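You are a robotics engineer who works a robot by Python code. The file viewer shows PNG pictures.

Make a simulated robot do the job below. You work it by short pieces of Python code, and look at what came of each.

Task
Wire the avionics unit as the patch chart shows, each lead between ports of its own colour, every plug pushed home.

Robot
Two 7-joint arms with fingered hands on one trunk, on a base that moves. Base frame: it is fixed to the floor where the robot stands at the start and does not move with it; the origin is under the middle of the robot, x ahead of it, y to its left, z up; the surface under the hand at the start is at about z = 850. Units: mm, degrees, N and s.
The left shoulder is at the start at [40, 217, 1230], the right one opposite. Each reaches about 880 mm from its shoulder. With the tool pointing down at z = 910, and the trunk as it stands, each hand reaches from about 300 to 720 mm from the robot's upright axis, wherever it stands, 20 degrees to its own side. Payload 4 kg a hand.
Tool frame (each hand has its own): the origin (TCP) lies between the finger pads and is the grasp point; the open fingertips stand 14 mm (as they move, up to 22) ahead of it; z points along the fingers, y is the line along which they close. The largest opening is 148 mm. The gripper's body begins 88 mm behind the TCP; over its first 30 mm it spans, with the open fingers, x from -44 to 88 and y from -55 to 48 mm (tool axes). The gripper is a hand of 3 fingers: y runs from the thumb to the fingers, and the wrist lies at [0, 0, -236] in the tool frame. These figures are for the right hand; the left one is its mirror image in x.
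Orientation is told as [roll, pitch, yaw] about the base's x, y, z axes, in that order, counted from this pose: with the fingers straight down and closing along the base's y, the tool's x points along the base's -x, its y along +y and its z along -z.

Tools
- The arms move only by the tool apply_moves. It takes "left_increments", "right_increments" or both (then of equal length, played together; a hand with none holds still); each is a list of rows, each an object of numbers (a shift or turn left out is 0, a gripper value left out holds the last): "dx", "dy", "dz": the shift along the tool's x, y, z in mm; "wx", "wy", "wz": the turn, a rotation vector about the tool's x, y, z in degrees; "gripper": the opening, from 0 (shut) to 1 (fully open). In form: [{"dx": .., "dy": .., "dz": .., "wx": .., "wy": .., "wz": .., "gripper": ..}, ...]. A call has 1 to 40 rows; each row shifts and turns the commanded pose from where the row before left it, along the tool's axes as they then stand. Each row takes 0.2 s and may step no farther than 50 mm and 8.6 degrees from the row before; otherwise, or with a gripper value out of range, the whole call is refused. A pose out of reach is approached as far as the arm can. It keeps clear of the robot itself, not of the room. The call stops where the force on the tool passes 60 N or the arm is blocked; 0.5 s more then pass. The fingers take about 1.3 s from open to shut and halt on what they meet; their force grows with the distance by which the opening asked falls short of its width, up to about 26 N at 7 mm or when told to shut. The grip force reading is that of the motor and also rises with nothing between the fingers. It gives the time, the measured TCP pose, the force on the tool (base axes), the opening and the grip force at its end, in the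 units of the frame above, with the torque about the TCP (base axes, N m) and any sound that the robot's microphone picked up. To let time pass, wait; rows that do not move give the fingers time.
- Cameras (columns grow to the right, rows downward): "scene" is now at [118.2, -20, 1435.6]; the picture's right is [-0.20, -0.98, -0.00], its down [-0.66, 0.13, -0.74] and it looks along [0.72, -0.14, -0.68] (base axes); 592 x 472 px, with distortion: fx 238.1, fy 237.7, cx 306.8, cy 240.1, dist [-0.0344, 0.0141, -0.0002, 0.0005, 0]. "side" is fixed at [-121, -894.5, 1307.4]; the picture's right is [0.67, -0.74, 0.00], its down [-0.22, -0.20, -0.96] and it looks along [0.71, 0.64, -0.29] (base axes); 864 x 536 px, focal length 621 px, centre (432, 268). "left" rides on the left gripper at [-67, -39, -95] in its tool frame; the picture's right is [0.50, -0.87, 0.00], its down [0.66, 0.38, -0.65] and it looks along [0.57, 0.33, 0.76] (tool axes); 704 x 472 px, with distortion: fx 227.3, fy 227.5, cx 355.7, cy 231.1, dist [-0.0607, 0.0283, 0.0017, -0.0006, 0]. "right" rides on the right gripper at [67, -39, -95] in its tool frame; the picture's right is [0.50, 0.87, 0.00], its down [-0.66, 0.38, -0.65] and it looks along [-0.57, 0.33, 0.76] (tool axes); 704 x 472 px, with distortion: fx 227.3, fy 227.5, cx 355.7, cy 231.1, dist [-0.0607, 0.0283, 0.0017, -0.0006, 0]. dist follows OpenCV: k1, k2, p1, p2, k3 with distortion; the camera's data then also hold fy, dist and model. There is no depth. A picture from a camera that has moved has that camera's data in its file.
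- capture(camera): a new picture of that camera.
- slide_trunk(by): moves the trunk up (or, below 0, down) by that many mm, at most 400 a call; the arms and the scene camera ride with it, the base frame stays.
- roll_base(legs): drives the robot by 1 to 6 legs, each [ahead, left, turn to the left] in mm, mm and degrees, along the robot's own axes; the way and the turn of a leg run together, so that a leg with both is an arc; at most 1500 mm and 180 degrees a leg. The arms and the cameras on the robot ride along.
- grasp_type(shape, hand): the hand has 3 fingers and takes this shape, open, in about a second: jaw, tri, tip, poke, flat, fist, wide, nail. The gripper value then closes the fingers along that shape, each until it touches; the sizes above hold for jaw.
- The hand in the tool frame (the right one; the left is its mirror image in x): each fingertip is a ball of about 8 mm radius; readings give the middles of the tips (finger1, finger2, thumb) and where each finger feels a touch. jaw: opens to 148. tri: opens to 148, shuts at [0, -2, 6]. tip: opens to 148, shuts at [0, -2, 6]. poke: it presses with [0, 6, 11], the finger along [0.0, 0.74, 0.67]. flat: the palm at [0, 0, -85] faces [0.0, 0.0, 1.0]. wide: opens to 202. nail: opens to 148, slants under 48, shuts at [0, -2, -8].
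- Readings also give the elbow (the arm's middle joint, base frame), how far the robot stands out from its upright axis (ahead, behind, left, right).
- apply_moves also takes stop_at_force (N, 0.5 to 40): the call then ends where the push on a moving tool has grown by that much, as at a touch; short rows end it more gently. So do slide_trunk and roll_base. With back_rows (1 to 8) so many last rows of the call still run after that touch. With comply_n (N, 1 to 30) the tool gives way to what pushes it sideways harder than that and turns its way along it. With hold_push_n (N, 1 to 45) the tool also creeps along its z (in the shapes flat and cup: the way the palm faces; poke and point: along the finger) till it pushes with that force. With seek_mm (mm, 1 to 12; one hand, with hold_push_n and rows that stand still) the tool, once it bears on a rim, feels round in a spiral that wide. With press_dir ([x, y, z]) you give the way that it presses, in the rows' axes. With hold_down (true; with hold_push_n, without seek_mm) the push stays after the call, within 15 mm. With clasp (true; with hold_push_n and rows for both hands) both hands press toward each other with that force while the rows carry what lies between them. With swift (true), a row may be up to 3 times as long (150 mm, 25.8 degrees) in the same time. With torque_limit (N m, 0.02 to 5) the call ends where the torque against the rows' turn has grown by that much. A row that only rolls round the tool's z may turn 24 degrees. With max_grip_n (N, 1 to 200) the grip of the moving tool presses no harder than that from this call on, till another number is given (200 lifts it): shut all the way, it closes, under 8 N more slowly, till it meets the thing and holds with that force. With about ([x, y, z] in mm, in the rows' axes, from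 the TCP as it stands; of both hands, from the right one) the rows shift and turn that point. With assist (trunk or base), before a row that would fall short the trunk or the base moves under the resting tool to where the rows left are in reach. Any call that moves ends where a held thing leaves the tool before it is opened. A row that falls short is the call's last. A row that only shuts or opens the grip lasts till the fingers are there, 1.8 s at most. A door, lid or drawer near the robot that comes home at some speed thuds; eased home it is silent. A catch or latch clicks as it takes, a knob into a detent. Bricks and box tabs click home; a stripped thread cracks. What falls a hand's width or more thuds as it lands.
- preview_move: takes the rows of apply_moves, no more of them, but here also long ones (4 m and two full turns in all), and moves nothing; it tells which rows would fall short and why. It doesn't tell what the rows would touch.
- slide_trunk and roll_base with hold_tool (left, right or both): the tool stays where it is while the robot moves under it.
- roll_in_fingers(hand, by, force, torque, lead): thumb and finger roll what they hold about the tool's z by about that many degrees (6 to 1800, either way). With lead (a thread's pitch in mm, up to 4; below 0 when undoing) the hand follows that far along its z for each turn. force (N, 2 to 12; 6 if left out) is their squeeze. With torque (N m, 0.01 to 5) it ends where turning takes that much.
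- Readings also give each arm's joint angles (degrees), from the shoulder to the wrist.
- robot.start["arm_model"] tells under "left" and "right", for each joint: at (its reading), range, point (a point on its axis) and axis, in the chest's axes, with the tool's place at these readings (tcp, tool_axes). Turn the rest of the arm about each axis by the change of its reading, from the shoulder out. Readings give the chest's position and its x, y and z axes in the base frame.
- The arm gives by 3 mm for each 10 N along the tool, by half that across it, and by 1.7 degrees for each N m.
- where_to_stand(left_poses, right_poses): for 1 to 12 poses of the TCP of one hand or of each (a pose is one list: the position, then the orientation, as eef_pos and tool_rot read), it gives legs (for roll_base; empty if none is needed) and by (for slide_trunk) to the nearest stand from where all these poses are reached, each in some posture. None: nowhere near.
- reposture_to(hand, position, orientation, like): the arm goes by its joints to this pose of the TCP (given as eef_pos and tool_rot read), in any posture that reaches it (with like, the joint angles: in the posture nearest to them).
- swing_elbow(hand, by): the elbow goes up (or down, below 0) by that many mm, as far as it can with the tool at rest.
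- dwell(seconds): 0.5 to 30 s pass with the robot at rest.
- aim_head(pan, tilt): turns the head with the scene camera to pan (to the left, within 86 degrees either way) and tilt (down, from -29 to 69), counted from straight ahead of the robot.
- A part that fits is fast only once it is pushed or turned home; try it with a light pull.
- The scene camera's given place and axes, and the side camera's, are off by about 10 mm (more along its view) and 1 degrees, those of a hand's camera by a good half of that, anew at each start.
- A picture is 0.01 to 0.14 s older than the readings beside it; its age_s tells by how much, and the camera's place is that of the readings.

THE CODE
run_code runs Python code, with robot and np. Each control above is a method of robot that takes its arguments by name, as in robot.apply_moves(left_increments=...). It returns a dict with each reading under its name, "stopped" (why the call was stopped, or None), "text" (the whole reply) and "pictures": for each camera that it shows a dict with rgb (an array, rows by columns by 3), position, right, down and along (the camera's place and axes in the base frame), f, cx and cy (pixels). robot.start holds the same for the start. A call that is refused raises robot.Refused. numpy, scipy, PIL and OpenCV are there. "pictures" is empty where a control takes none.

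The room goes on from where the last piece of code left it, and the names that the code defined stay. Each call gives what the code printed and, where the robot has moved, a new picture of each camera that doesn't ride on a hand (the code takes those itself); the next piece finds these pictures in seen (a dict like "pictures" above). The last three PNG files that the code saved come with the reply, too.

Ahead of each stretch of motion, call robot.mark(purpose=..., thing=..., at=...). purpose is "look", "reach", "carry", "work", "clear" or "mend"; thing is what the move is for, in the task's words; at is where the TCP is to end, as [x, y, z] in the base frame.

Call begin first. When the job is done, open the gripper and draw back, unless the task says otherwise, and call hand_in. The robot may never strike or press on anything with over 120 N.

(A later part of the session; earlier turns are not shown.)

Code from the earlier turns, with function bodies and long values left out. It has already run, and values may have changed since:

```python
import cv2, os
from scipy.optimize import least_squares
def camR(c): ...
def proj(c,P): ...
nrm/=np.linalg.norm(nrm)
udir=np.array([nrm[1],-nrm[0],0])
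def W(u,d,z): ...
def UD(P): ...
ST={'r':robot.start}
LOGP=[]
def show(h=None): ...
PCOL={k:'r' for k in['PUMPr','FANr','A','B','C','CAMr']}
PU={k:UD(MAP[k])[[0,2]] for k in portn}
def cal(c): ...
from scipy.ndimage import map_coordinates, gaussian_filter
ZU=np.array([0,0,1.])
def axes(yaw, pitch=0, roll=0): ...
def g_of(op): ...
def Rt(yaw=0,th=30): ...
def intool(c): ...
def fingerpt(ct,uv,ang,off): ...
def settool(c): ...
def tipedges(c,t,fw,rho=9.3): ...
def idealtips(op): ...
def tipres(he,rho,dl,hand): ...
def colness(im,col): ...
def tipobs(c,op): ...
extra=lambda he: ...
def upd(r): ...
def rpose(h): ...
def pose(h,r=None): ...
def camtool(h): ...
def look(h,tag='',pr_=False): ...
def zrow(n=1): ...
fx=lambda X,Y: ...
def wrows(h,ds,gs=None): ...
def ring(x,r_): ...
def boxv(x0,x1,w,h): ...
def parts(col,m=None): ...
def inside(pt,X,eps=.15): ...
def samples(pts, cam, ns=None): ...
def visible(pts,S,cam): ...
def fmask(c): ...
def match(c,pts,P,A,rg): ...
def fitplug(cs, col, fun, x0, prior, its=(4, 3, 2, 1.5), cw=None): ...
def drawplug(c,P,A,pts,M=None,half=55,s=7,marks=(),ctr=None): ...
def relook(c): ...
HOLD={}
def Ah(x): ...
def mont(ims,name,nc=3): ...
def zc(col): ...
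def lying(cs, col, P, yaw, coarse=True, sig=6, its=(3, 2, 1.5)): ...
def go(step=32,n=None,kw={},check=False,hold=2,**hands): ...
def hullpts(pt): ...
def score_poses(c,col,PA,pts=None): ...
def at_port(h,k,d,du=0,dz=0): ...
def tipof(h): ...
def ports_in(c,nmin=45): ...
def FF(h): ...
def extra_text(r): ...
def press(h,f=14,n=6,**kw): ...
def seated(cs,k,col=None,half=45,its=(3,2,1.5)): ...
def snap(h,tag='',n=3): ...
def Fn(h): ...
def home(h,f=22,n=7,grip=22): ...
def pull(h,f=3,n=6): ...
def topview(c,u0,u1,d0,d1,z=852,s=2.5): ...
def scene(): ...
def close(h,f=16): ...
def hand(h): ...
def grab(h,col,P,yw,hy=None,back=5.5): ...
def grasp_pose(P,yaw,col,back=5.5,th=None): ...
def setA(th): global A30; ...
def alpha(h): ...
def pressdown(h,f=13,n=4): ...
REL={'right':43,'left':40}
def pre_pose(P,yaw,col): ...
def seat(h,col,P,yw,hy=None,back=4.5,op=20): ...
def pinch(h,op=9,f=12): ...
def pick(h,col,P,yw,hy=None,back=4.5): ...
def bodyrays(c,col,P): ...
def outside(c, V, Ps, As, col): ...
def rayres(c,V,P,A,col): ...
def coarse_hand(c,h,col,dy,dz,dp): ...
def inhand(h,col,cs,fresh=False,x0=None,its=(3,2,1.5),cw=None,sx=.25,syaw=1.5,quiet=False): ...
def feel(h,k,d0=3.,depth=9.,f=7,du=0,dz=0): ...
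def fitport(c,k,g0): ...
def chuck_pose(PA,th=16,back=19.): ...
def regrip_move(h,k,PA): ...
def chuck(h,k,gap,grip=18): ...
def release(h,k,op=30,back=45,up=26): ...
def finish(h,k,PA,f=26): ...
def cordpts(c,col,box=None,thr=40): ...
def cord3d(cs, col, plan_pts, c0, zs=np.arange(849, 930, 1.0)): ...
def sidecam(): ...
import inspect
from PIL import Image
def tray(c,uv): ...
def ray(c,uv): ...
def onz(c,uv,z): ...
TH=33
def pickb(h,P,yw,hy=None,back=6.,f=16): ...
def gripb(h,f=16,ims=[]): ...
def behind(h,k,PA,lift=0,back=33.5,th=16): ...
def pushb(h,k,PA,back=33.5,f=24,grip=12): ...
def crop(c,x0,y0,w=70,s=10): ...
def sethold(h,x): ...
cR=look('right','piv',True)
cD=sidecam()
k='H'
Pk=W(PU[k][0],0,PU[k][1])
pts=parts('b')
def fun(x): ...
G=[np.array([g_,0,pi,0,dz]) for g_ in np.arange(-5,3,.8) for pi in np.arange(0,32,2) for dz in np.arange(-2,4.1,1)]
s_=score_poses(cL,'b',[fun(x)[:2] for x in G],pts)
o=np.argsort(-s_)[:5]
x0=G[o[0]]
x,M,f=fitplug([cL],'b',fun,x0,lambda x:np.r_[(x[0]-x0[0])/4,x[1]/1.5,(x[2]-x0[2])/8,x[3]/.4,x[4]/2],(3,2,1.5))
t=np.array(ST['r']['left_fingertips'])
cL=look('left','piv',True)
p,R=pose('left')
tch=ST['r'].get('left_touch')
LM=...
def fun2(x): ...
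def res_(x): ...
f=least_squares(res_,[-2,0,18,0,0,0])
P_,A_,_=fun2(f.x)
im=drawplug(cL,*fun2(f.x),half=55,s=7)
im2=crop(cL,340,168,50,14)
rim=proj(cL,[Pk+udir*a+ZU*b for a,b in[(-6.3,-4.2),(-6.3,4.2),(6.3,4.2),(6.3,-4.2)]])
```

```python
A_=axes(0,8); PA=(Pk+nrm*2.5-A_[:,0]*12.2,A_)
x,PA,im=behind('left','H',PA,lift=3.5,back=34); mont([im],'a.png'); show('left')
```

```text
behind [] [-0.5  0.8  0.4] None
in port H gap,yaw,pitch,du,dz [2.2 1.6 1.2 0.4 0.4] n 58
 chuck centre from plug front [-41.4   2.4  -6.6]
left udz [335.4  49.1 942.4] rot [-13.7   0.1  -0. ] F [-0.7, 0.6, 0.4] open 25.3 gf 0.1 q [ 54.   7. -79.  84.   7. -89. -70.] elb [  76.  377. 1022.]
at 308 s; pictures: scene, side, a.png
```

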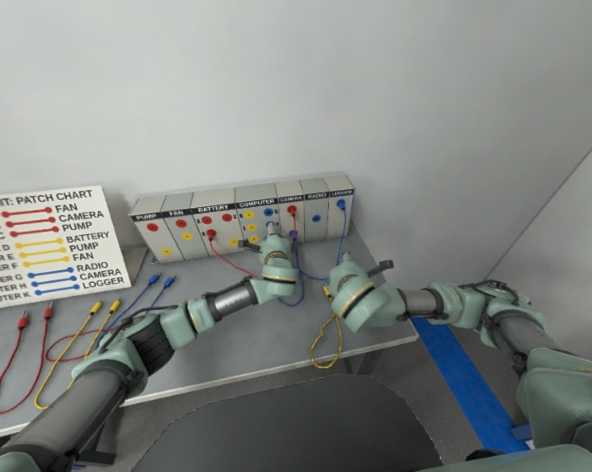

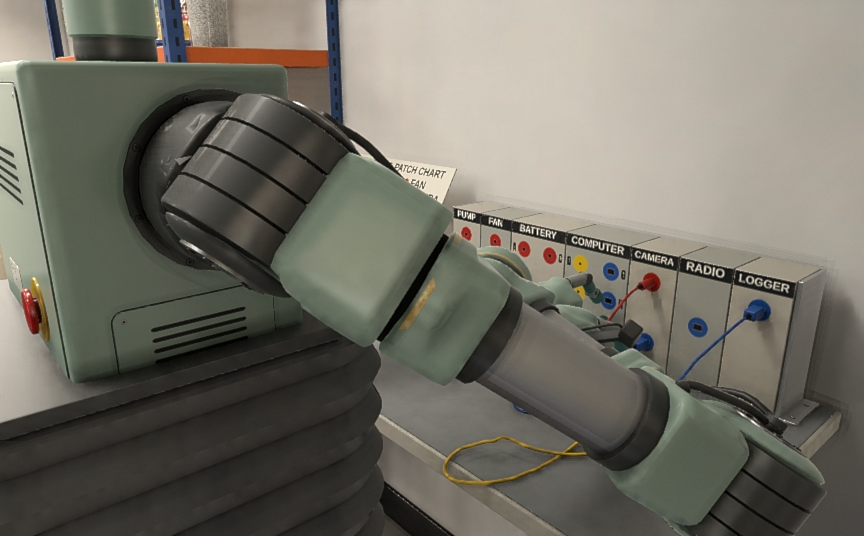

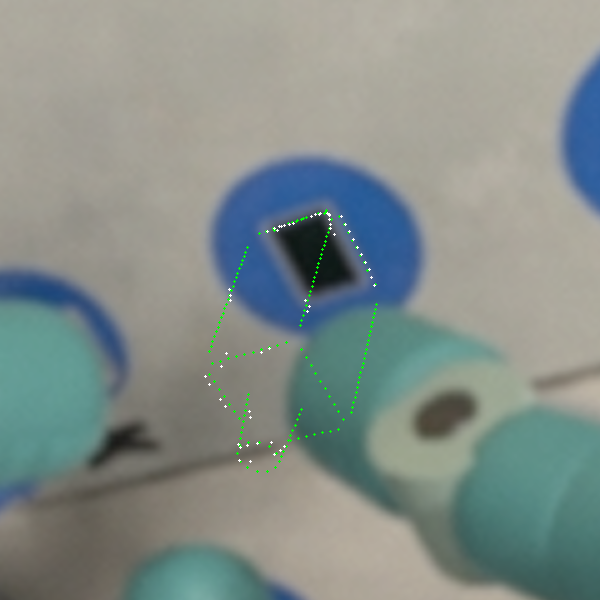

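```python
cL=look('left','drop'); cR=look('right','drop'); cS=scene(); cD=sidecam()
Image.fromarray(np.hstack([cL['rgb'],cR['rgb']])).save('c.png')
mont([topview(c,200,520,0,300,855,2.2) for c in(cS,cR,cL)],'b.png',3)
```

```text
at 308 s; pictures: c.png, b.png
```

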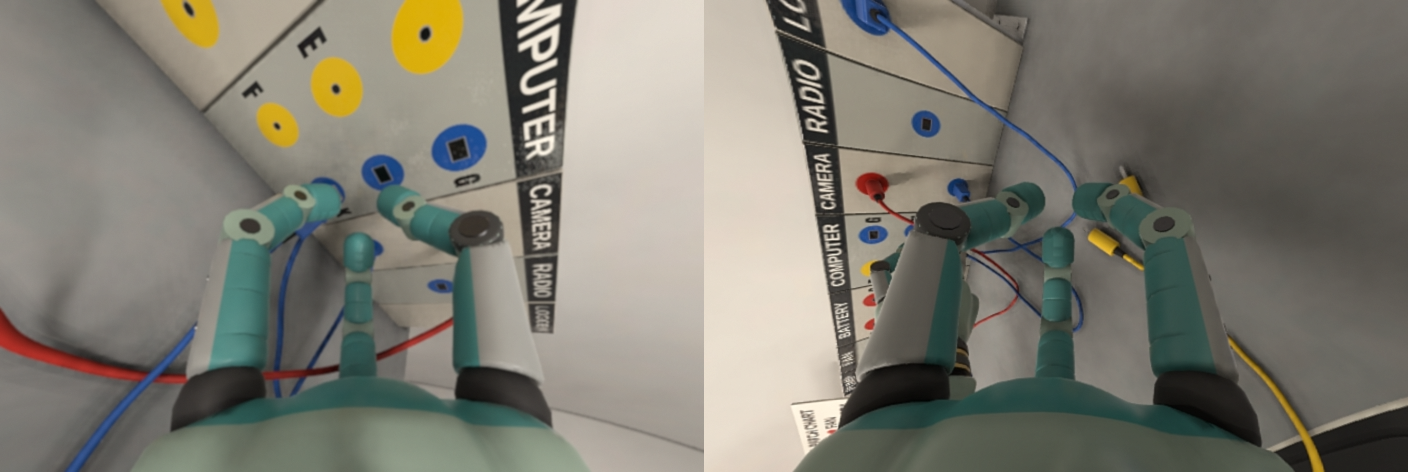

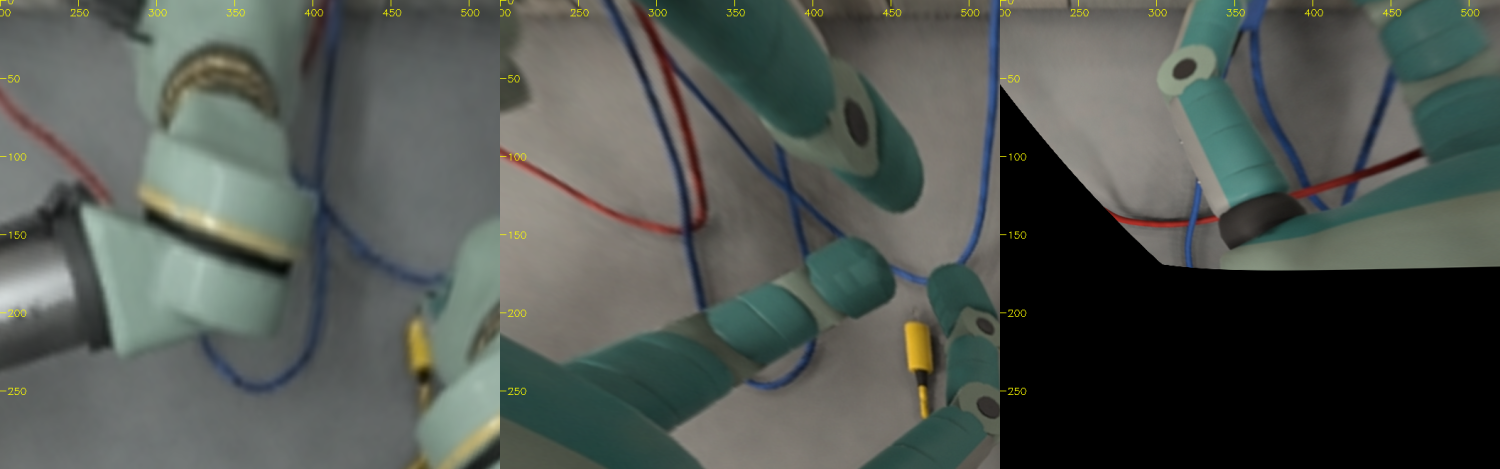

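```python
def zoom(c,P,half=50,s=7):
    uv=proj(c,P)[0]; x0,y0=int(uv[0]-half),int(uv[1]-half)
    im=cv2.warpAffine(c['rgb'],np.array([[s,0,-x0*s],[0,s,-y0*s]],float),(int(2*half*s),int(2*half*s)),flags=cv2.INTER_CUBIC)
    return np.clip(255*(im/255.)**.75,0,255).astype(np.uint8)
Q=W(336,40,900)
mont([zoom(cL,Q,70,5),zoom(cR,Q,50,7),zoom(cD,Q,50,7),zoom(cS,Q,35,10)],'a.png',2)
```

```text
at 308 s; pictures: a.png
```

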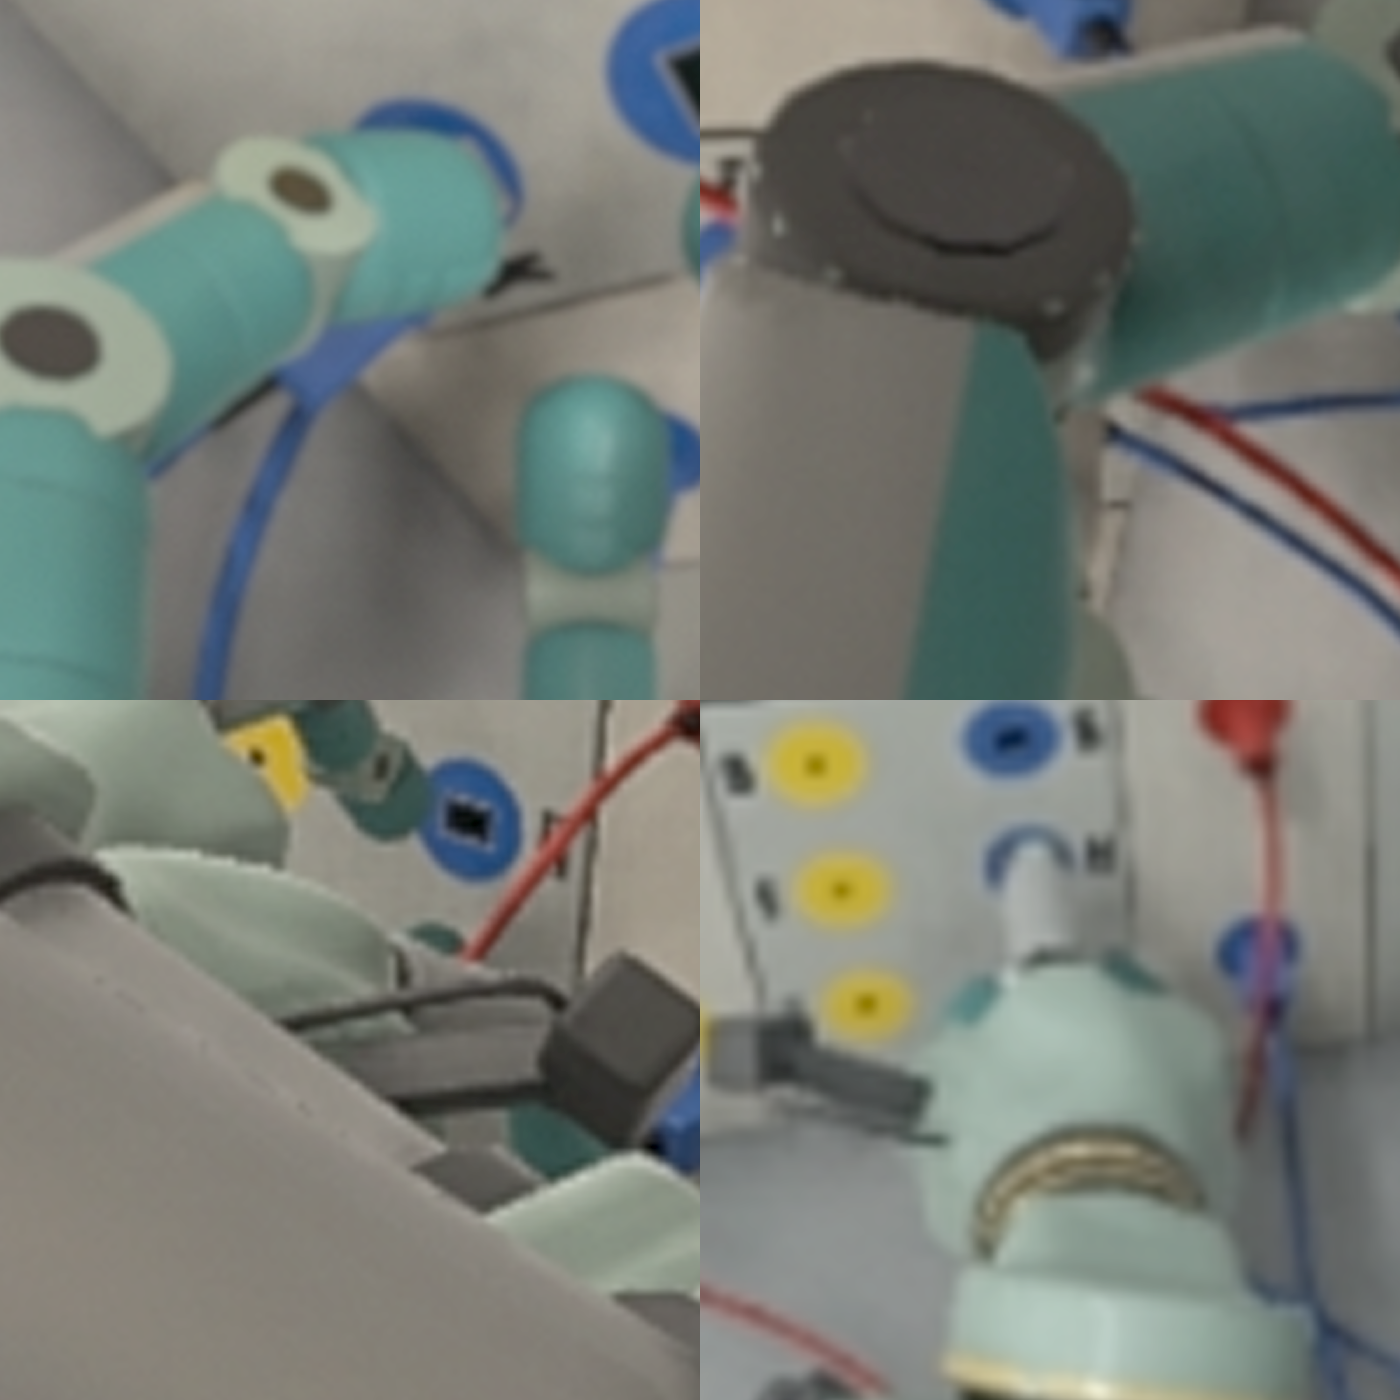

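```python
robot.mark(purpose='mend',thing='blue plug that slipped out of port H',at=list(W(336,60,932)))
r=go(step=10,left=dict(wp=[(W(334,66,936),Rt(0,20))],op=44)); show('left')
cL=look('left','drop'); cR=look('right','drop'); cS=scene(); cD=sidecam()
mont([zoom(cL,Q,70,5),zoom(cR,Q,50,7),zoom(cD,Q,50,7),zoom(cS,Q,35,10)],'a.png',2)
```

```text
left udz [335.7  66.3 936.5] rot [-10.2  -0.1  -0.2] F [0.7, 0.1, 1.5] open 43.3 gf 0.1 q [ 52.   8. -77.  88.  11. -93. -72.] elb [  77.  388. 1016.]
at 310 s; pictures: scene, side, a.png
```

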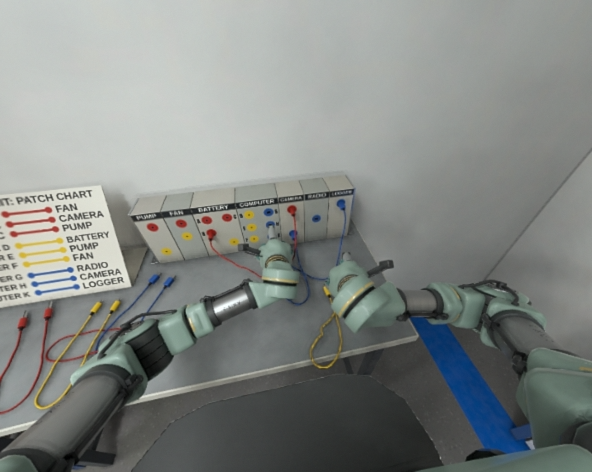

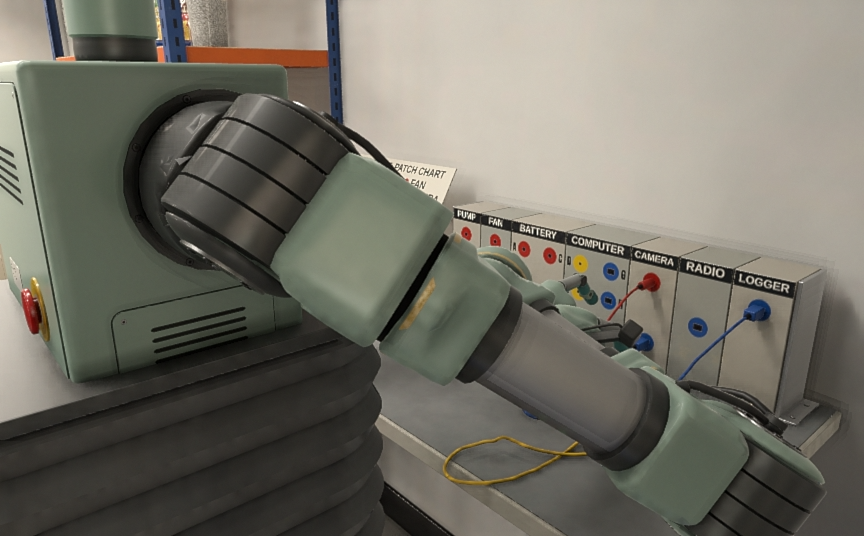

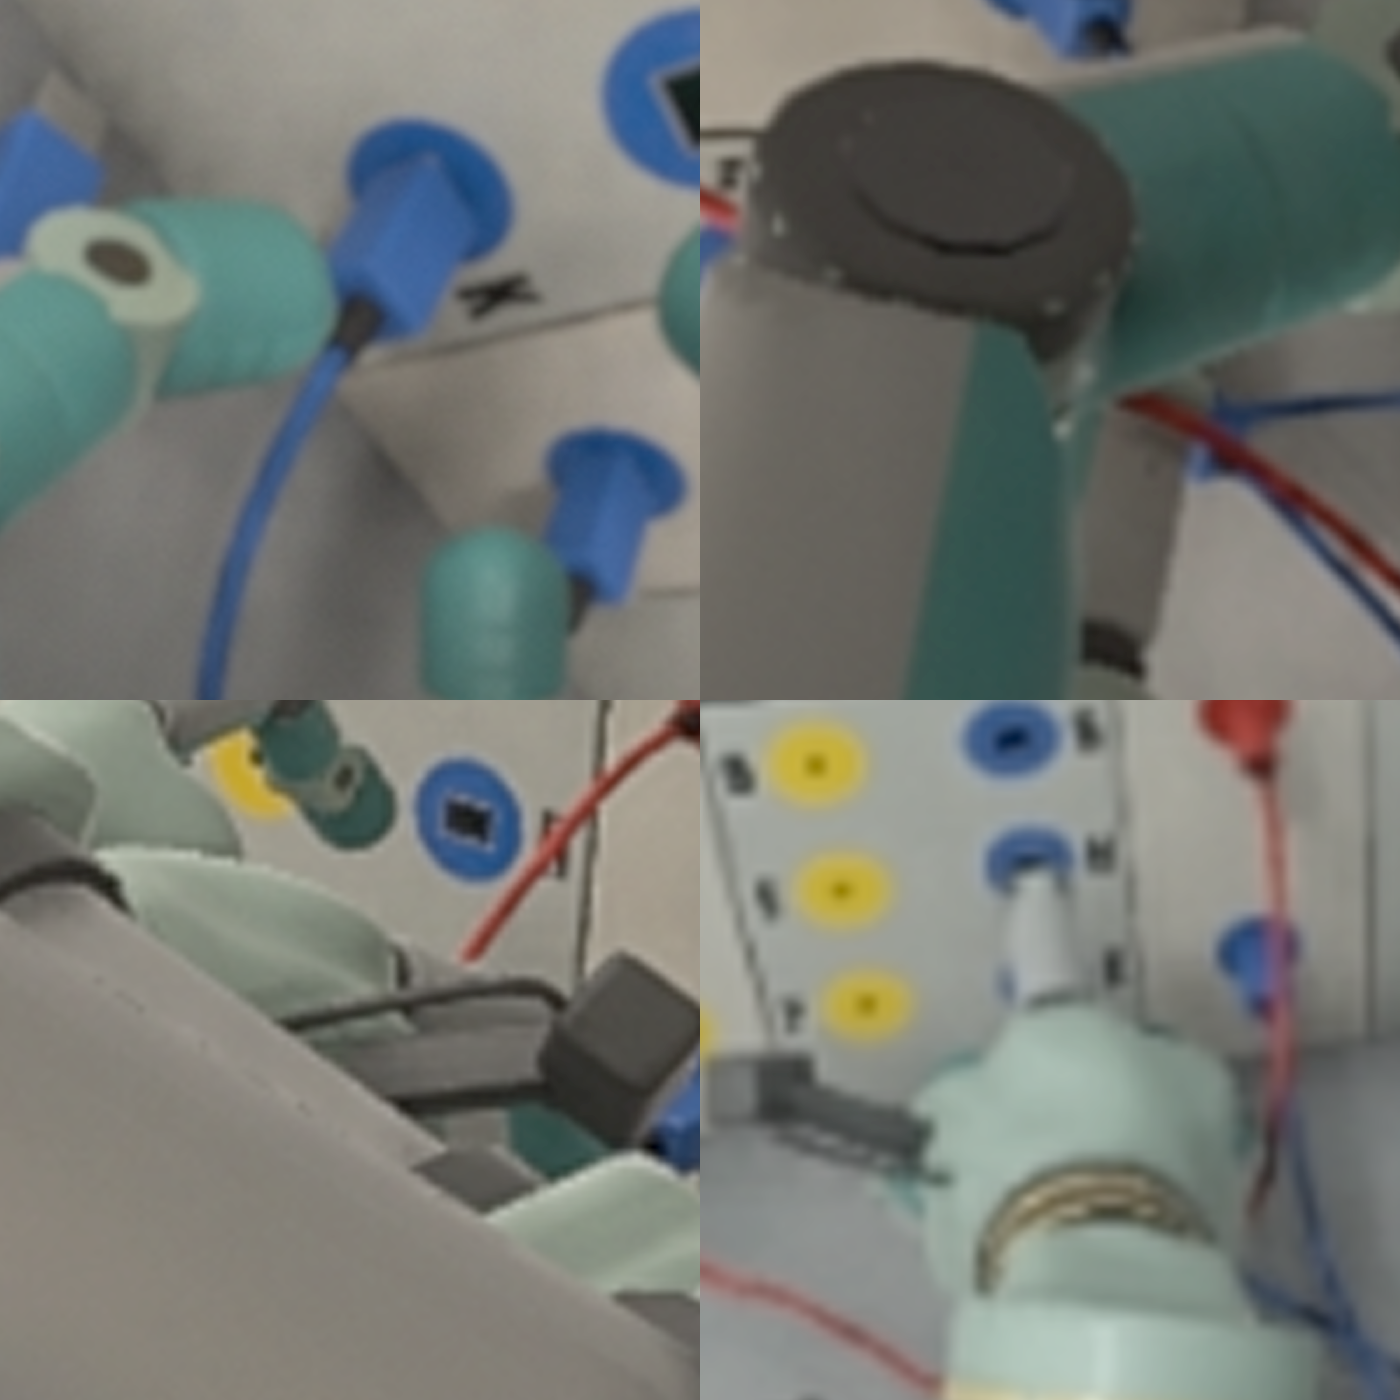

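```python
Image.fromarray(cv2.resize(cL['rgb'],None,fx=2,fy=2,interpolation=cv2.INTER_CUBIC)).save('c.png')
mont([topview(c,200,520,-10,300,855,2.2) for c in(cS,cR,cL)],'b.png',3)
```

```text
at 310 s; pictures: c.png, b.png
```

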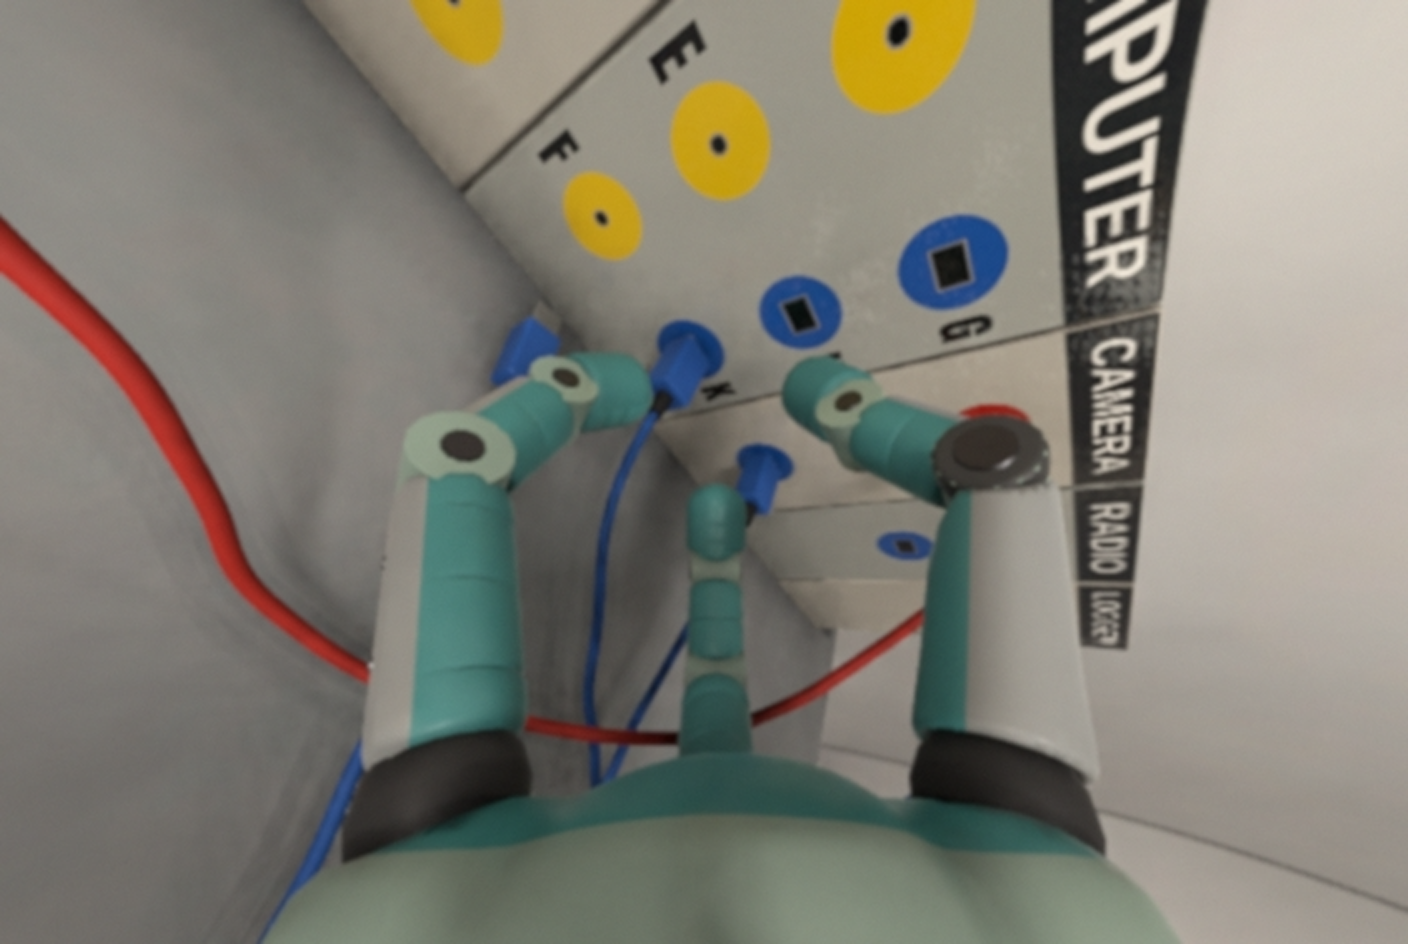

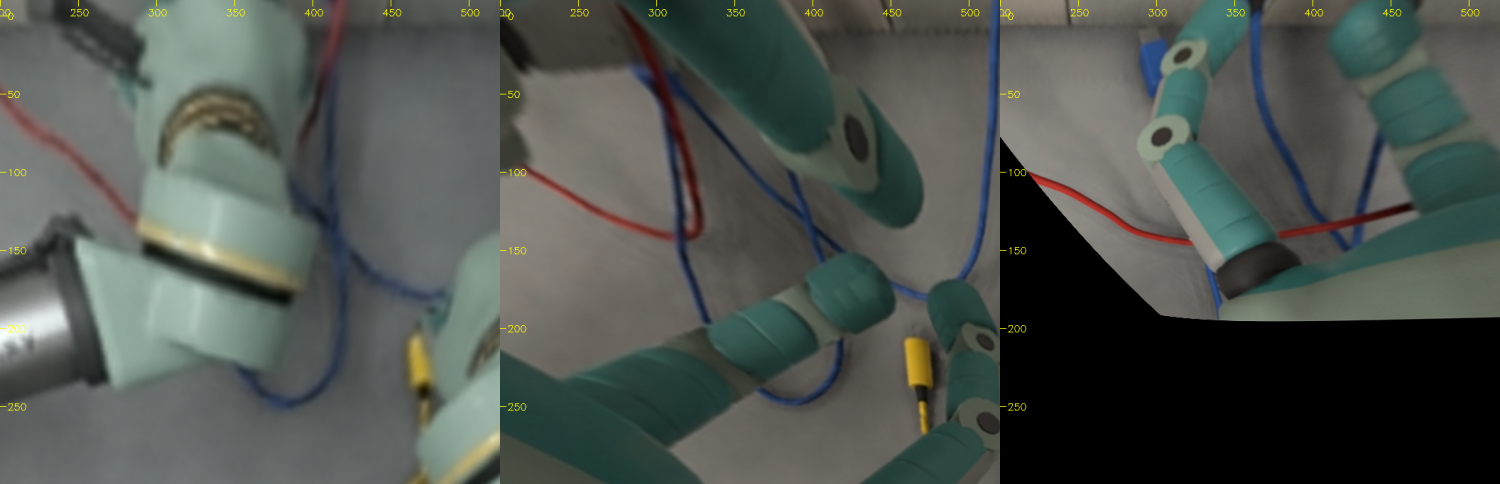

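```python
Pa,ya,i0=lying([cL],'b',W(298,34,855),12)
pl,Rl=pre_pose(Pa,ya,'b')
robot.mark(purpose='mend',thing='blue plug that dropped from port H',at=list(grasp_pose(Pa,ya,'b',6)[0]))
r=go(step=14,check=True,left=dict(wp=[(pl+ZU*32+udir*4,Rt(ya*.7,29)),(pl,Rl)],op=25)); show('left'); hand('left')
cL=look('left','pre',True); Pa,ya,i1=lying([cL],'b',Pa,ya)
mont(i0+i1,'a.png'); Image.fromarray(cv2.resize(cL['rgb'],None,fx=2,fy=2,interpolation=cv2.INTER_CUBIC)).save('c.png')
```

```text
lying b [300.1  34.3 854.5] 16.0 n [106]
left udz [311.4  63.1 886.2] rot [ 3.1  0.  15.8] F [0.2, 0.4, -0.3] open 23.7 gf 0.0 q [  49.   -0.  -67.   76.   21. -104.  -69.] elb [ 124.  397. 1002.]
 tips [[-17.2, 9.7, 5.6], [17.2, 10.6, 5.4], [-0.1, -19.6, 5.7]] touch None gf 0.0 F [0.2, 0.4, -0.3] 
left ports ['E', 'F', 'G', 'H'] vis-read [-2.2  1.8 -0.6] maxres 0.26963516563836265
lying b [298.3  32.9 854.5] 12.9 n [125]
at 313 s; pictures: scene, side, a.png, c.png
```

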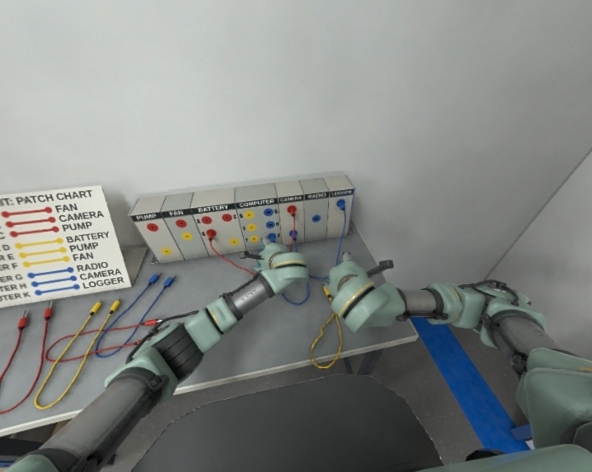

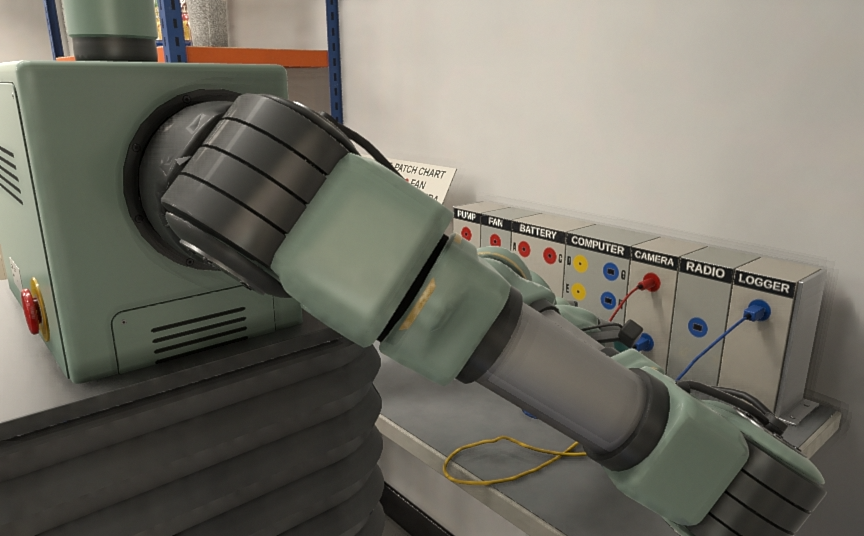

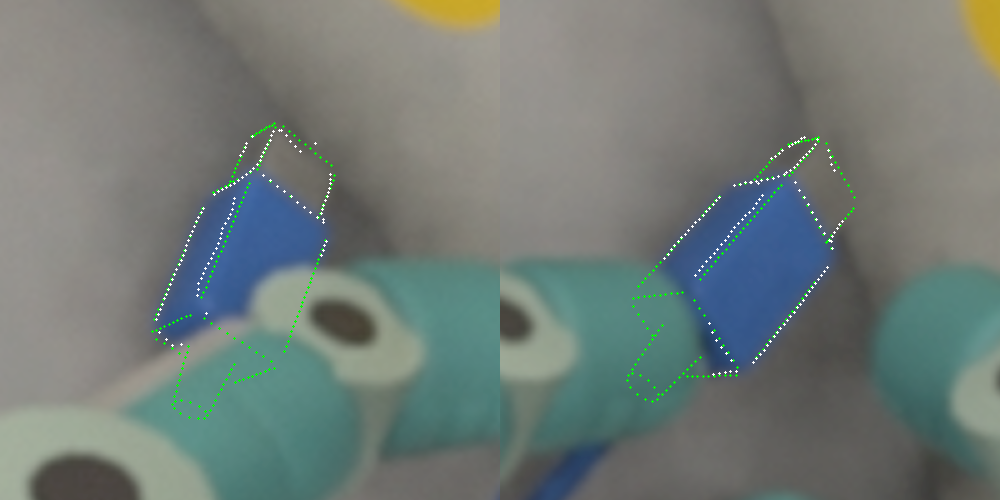

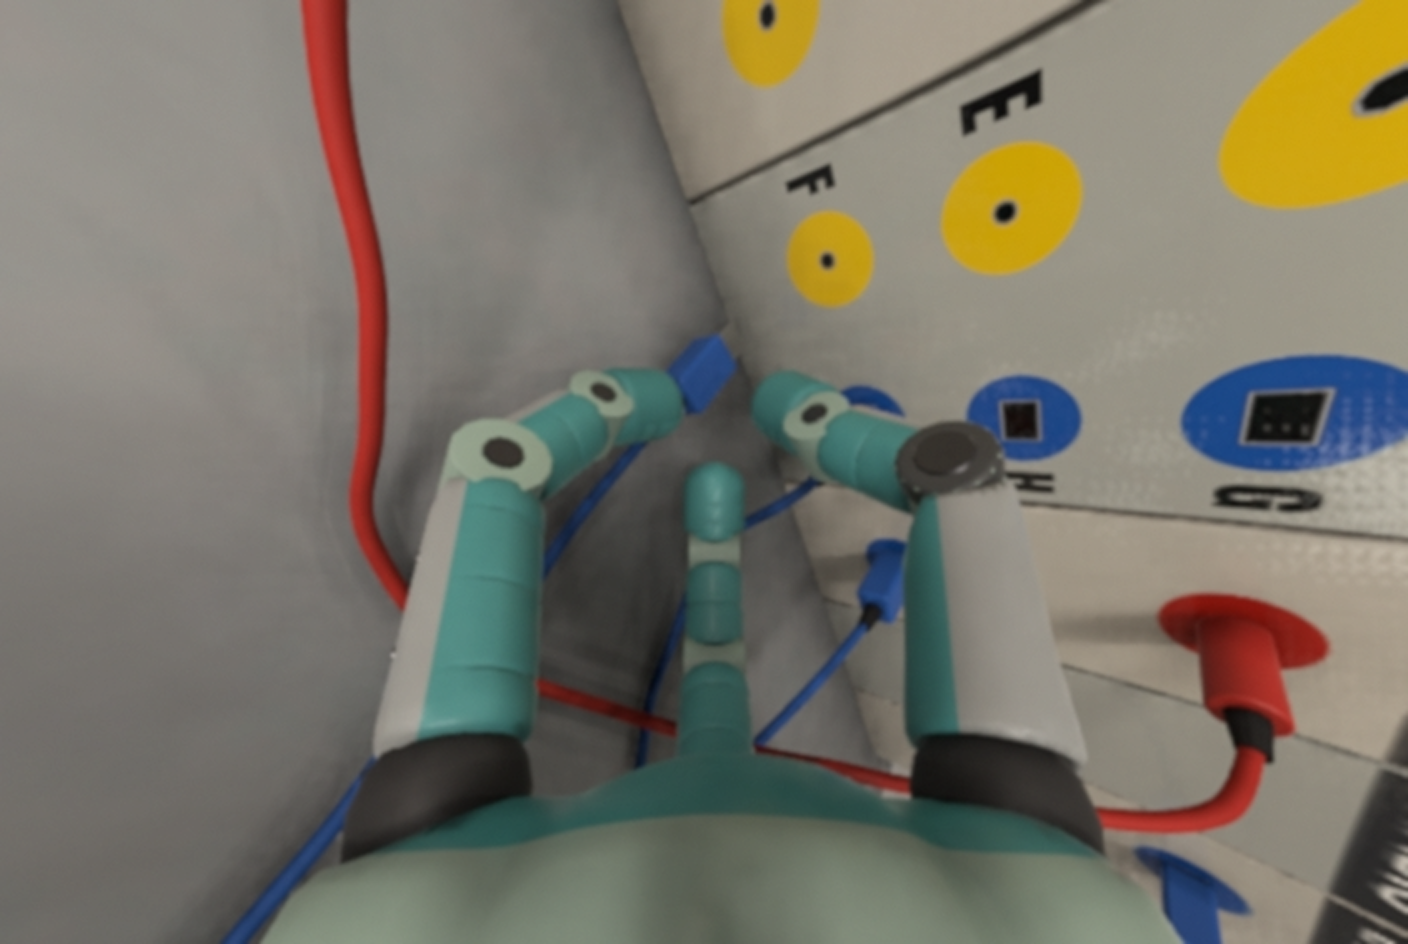

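```python
HOLD.pop('left',None); REL['left']=TH
ok,ims=seat('left','b',Pa,ya,None,5.,24)
if ok:
    pressdown('left',8,3)
    r=upd(robot.apply_moves(left_increments=wrows('left',[-ZU*.6,-ZU*.3,0*ZU,0*ZU,0*ZU],[g_of(11),None,None,None,None]),max_grip_n=14)); hand('left'); print(r['left_opening'])
mont(ims,'a.png')
```

```text
lying b [298.6  33.  854.5] 12.4 n [140]
seat: plug from pinch [ 5.1  0.1 -4.5] z 869.0 touch [[-19.6, 16.3, 11.0], [19.4, 15.9, 10.9], None] F [0.4, -0.4, 1.9]
 tips [[-17.4, 7.5, 6.2], [16.5, 7.8, 6.3], [-0.1, -19.6, 5.7]] touch [[-19.9, 14.9, 11.5], [19.7, 15.5, 11.3], None] gf 0.0 F [-0.3, 0.4, 8.3] 
 tips [[-14.3, 2.7, 5.0], [13.1, 2.9, 6.6], [0.1, -8.7, 2.6]] touch [[-7.0, 3.8, 4.5], [9.6, 3.9, 5.9], [-0.4, -3.9, 6.6]] gf 5.5 F [-1.6, 0.2, 2.4] 
11.8
at 318 s; pictures: scene, side, a.png
```

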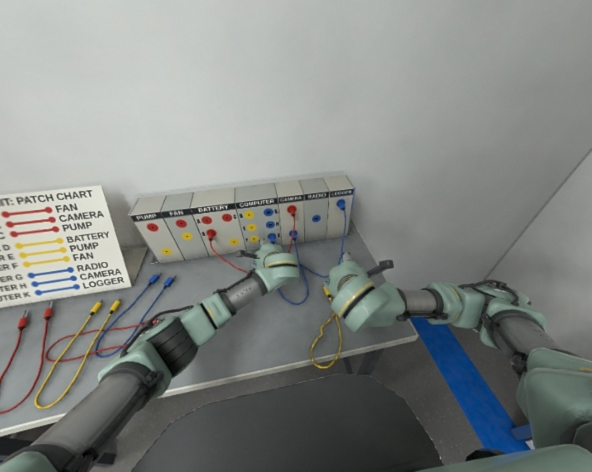

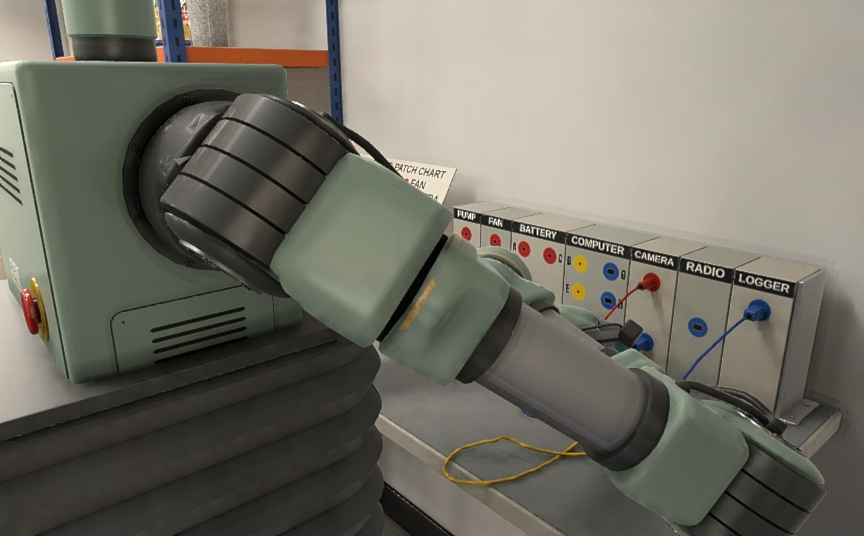

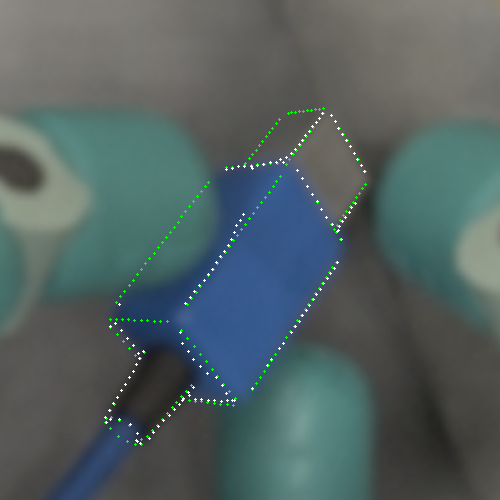

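```python
def liftb(h,f=5,extra=0):
    a_=pose(h)[1][:,2].copy(); a_[2]=0; a_/=np.linalg.norm(a_)
    r=upd(robot.apply_moves(**{h+'_increments':wrows(h,[ZU*3,ZU*4,ZU*6-a_*extra*.3,ZU*7-a_*extra*.4,ZU*5-a_*extra*.3,0*ZU,0*ZU])},max_grip_n=f)); hand(h)
    t=r.get(h+'_touch'); ok=bool(t) and t[0] is not None and t[1] is not None; ims=[]
    if ok: c=look(h,'held'); ims=inhand(h,'b',[c]); alpha(h)
    return ok,ims
ok,ims=liftb('left',5,12); print(ok); show('left')
if ims: mont(ims,'a.png')
```

```text
STOPPED: stopped in row 4 (left hand): the held thing left the tool; the commanded pose is now the measured one
 tips [[-14.3, 7.5, 6.9], [14.9, 8.1, 6.7], [0.1, -13.5, 5.9]] touch [[-8.5, 7.4, 5.3], [7.9, 7.6, 7.5], None] gf 0.0 F [-0.3, 0.4, 0.2] 
left in tool [ 0.4  1.  22.  -1.2 -4.  -0.7] n [92] | tip udz [292.5  10.7 857.5] ypr [12.1 -4.2 -0.4]
 tips from plug front (along, side, up) [-16.6  -0.3   1.5] thumb [-7.1 -0.1 20.5] gap 29.2
True
left udz [298.8  40.1 871.4] rot [ 3.1 -0.2 13.2] F [-0.3, 0.4, 0.2] open 11.8 gf 0.0 q [ 51.   1. -69.  71.  20. -94. -72.] elb [ 111.  391. 1011.]
at 319 s; pictures: scene, side, a.png
```

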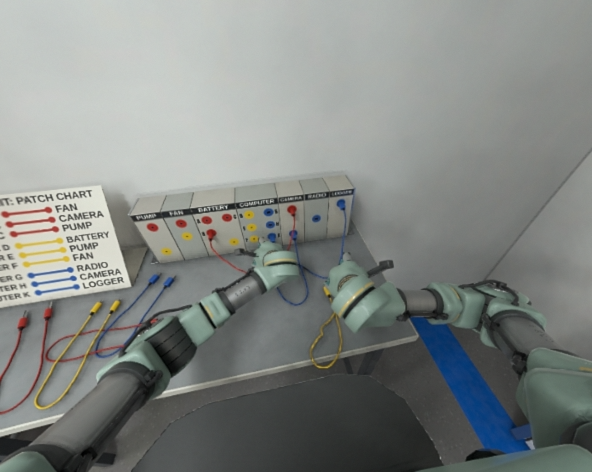

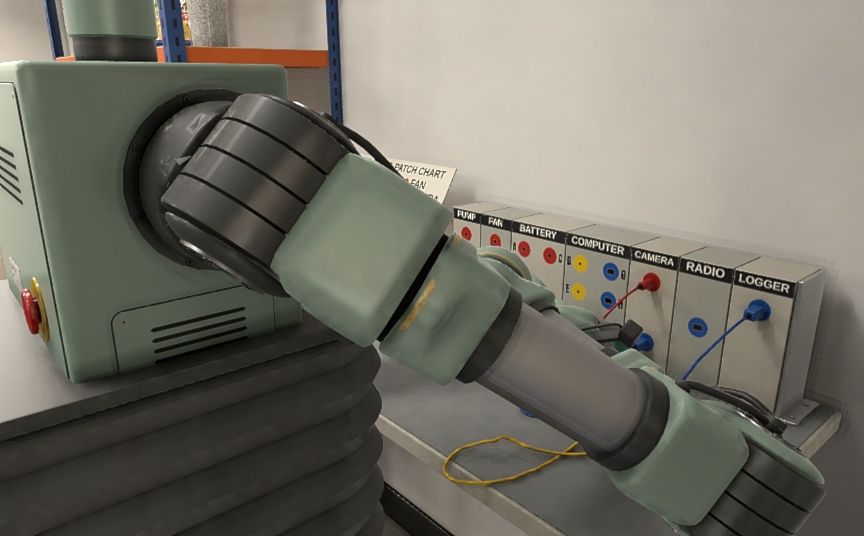

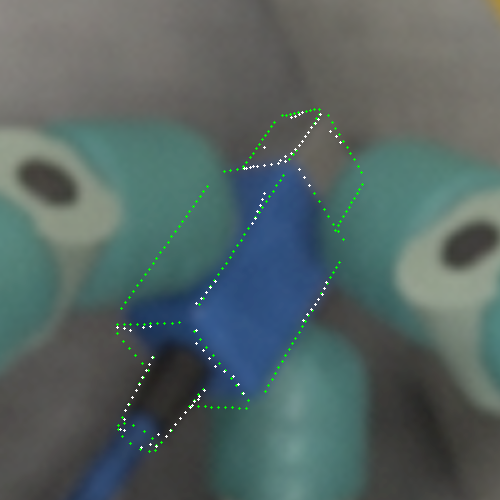

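```python
r=upd(robot.apply_moves(left_increments=[dict(gripper=0.),dict(dx=0.)],max_grip_n=7)); hand('left')
pl,Rl=at_port('left','H',14); p0,R0=pose('left')
t=r.get('left_touch')
if t and t[0] is not None and t[1] is not None:
    robot.mark(purpose='carry',thing='blue plug to COMPUTER H',at=list(pl))
    r=go(step=16,left=dict(wp=[(p0+ZU*22-nrm*14,R0),(W(312,62,935),Rt(5,31)),(pl,Rl)])); hand('left')
    cL=look('left','port',True); ims=inhand('left','b',[cL]); alpha('left'); print(UD(tipof('left'))-[PU['H'][0],0,PU['H'][1]])
    mont(ims+[crop(cL,315,165,84,6)],'a.png')
```

```text
tips [[-12.7, 5.7, 5.9], [13.1, 7.2, 5.8], [0.3, -3.1, 5.1]] touch [[-7.8, 6.2, 6.0], [7.9, 7.8, 7.7], [-0.9, 1.5, 8.1]] gf 7.1 F [-0.1, 0.3, -0.2] 
 tips [[-12.7, 5.7, 5.9], [13.1, 7.2, 5.8], [0.3, -3.1, 5.1]] touch [[-8.6, 6.4, 5.7], [7.8, 7.2, 6.8], [-0.1, 3.3, 7.8]] gf 7.4 F [0.5, 0.7, 0.6] 
left ports ['BATy', 'D', 'E', 'F', 'G', 'H'] vis-read [-1.6  0.6 -0.3] maxres 0.20411820858419105
left in tool [ 0.8  2.2 23.6 -2.4 -8.1 -0.5] n [85] | tip udz [335.7  13.7 942.5] ypr [-1.1 -4.2  0.5]
 tips from plug front (along, side, up) [-17.9  -0.1   3.6] thumb [-14.5  -0.1  12.6] gap 25.8
[-0.5 13.7 -4.6]
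at 323 s; pictures: scene, side, a.png
```

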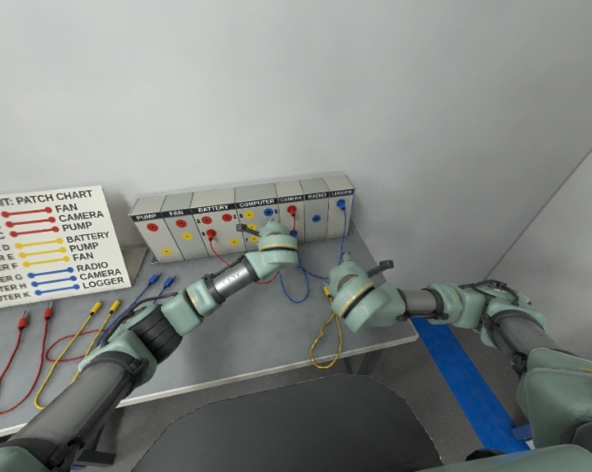

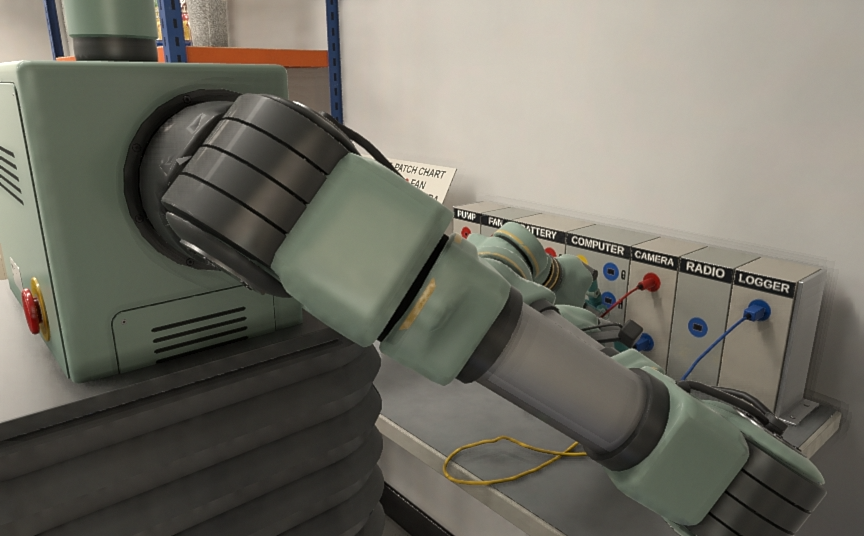

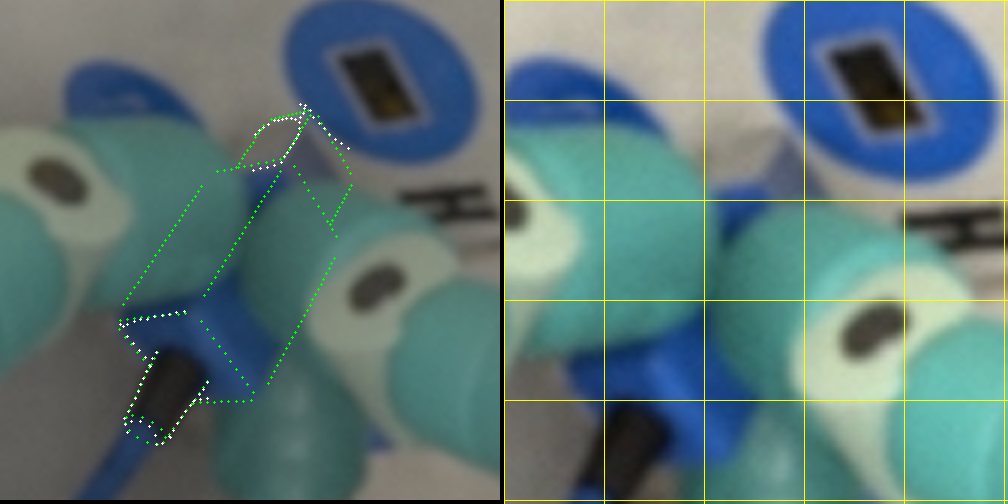

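```python
def discr(c,k):
    Pk=W(PU[k][0],0,PU[k][1]); a=np.linspace(0,2*np.pi,40); cn=colness(c['rgb'],PCOL[k]); rs=np.arange(9,20,.25)
    v=[np.median(map_coordinates(cn,proj(c,Pk+np.outer(np.cos(a)*r_,udir)+np.outer(np.sin(a)*r_,ZU))[:,::-1].T,order=1)) for r_ in rs]
    return rs[np.argmin(np.gradient(v))]
print([(k,discr(cL,k)) for k in('G','H','E','F')])
RD=float(np.mean([discr(cL,k) for k in('G','H','E','F')]))
def dmask(c):
    if 'dm' not in c:
        m=np.ones(c['rgb'].shape[:2],np.uint8); a=np.linspace(0,2*np.pi,90)
        for k in PU:
            Pk=W(PU[k][0],0,PU[k][1]); q=(Pk-c['position'])@camR(c)
            if q[2]<10 or np.hypot(q[0],q[1])>1.3*q[2]: continue
            cv2.polylines(m,[np.round(proj(c,Pk+np.outer(np.cos(a)*RD,udir)+np.outer(np.sin(a)*RD,ZU))*8).astype(np.int32)],True,0,1,shift=3)
        c['dm']=cv2.distanceTransform(m,cv2.DIST_L2,3)
    return c['dm']
src=inspect.getsource(match).replace("pk&=(d>2.5)&(g>4)","pk&=(d>2.5)&(g>4)&(map_coordinates(dmask(c),[X[:,3:-3,1],X[:,3:-3,0]],order=1,mode='nearest')>2.)")
exec(src)
ims=inhand('left','b',[cL]); alpha('left'); print(UD(tipof('left'))-[PU['H'][0],0,PU['H'][1]])
p,R=pose('left'); H_=HOLD['left']; print(proj(cL,p+R@(H_['P']+H_['A']@[12.2,6.05,3.9])),'manual (361.4,186.3)')
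mont(ims,'a.png')
```

```text
[('G', np.float64(14.25)), ('H', np.float64(14.25)), ('E', np.float64(14.75)), ('F', np.float64(14.0))]
left in tool [ 0.9  3.1 23.3 -2.8 -9.4  0.7] n [78] | tip udz [335.9  14.4 941.6] ypr [-1.5 -5.5  1.8]
 tips from plug front (along, side, up) [-17.3  -0.    3.9] thumb [-14.2   0.2  12.9] gap 25.8
[-0.3 14.4 -5.5]
[[362.6 184.8]] manual (361.4,186.3)
at 323 s; pictures: a.png
```

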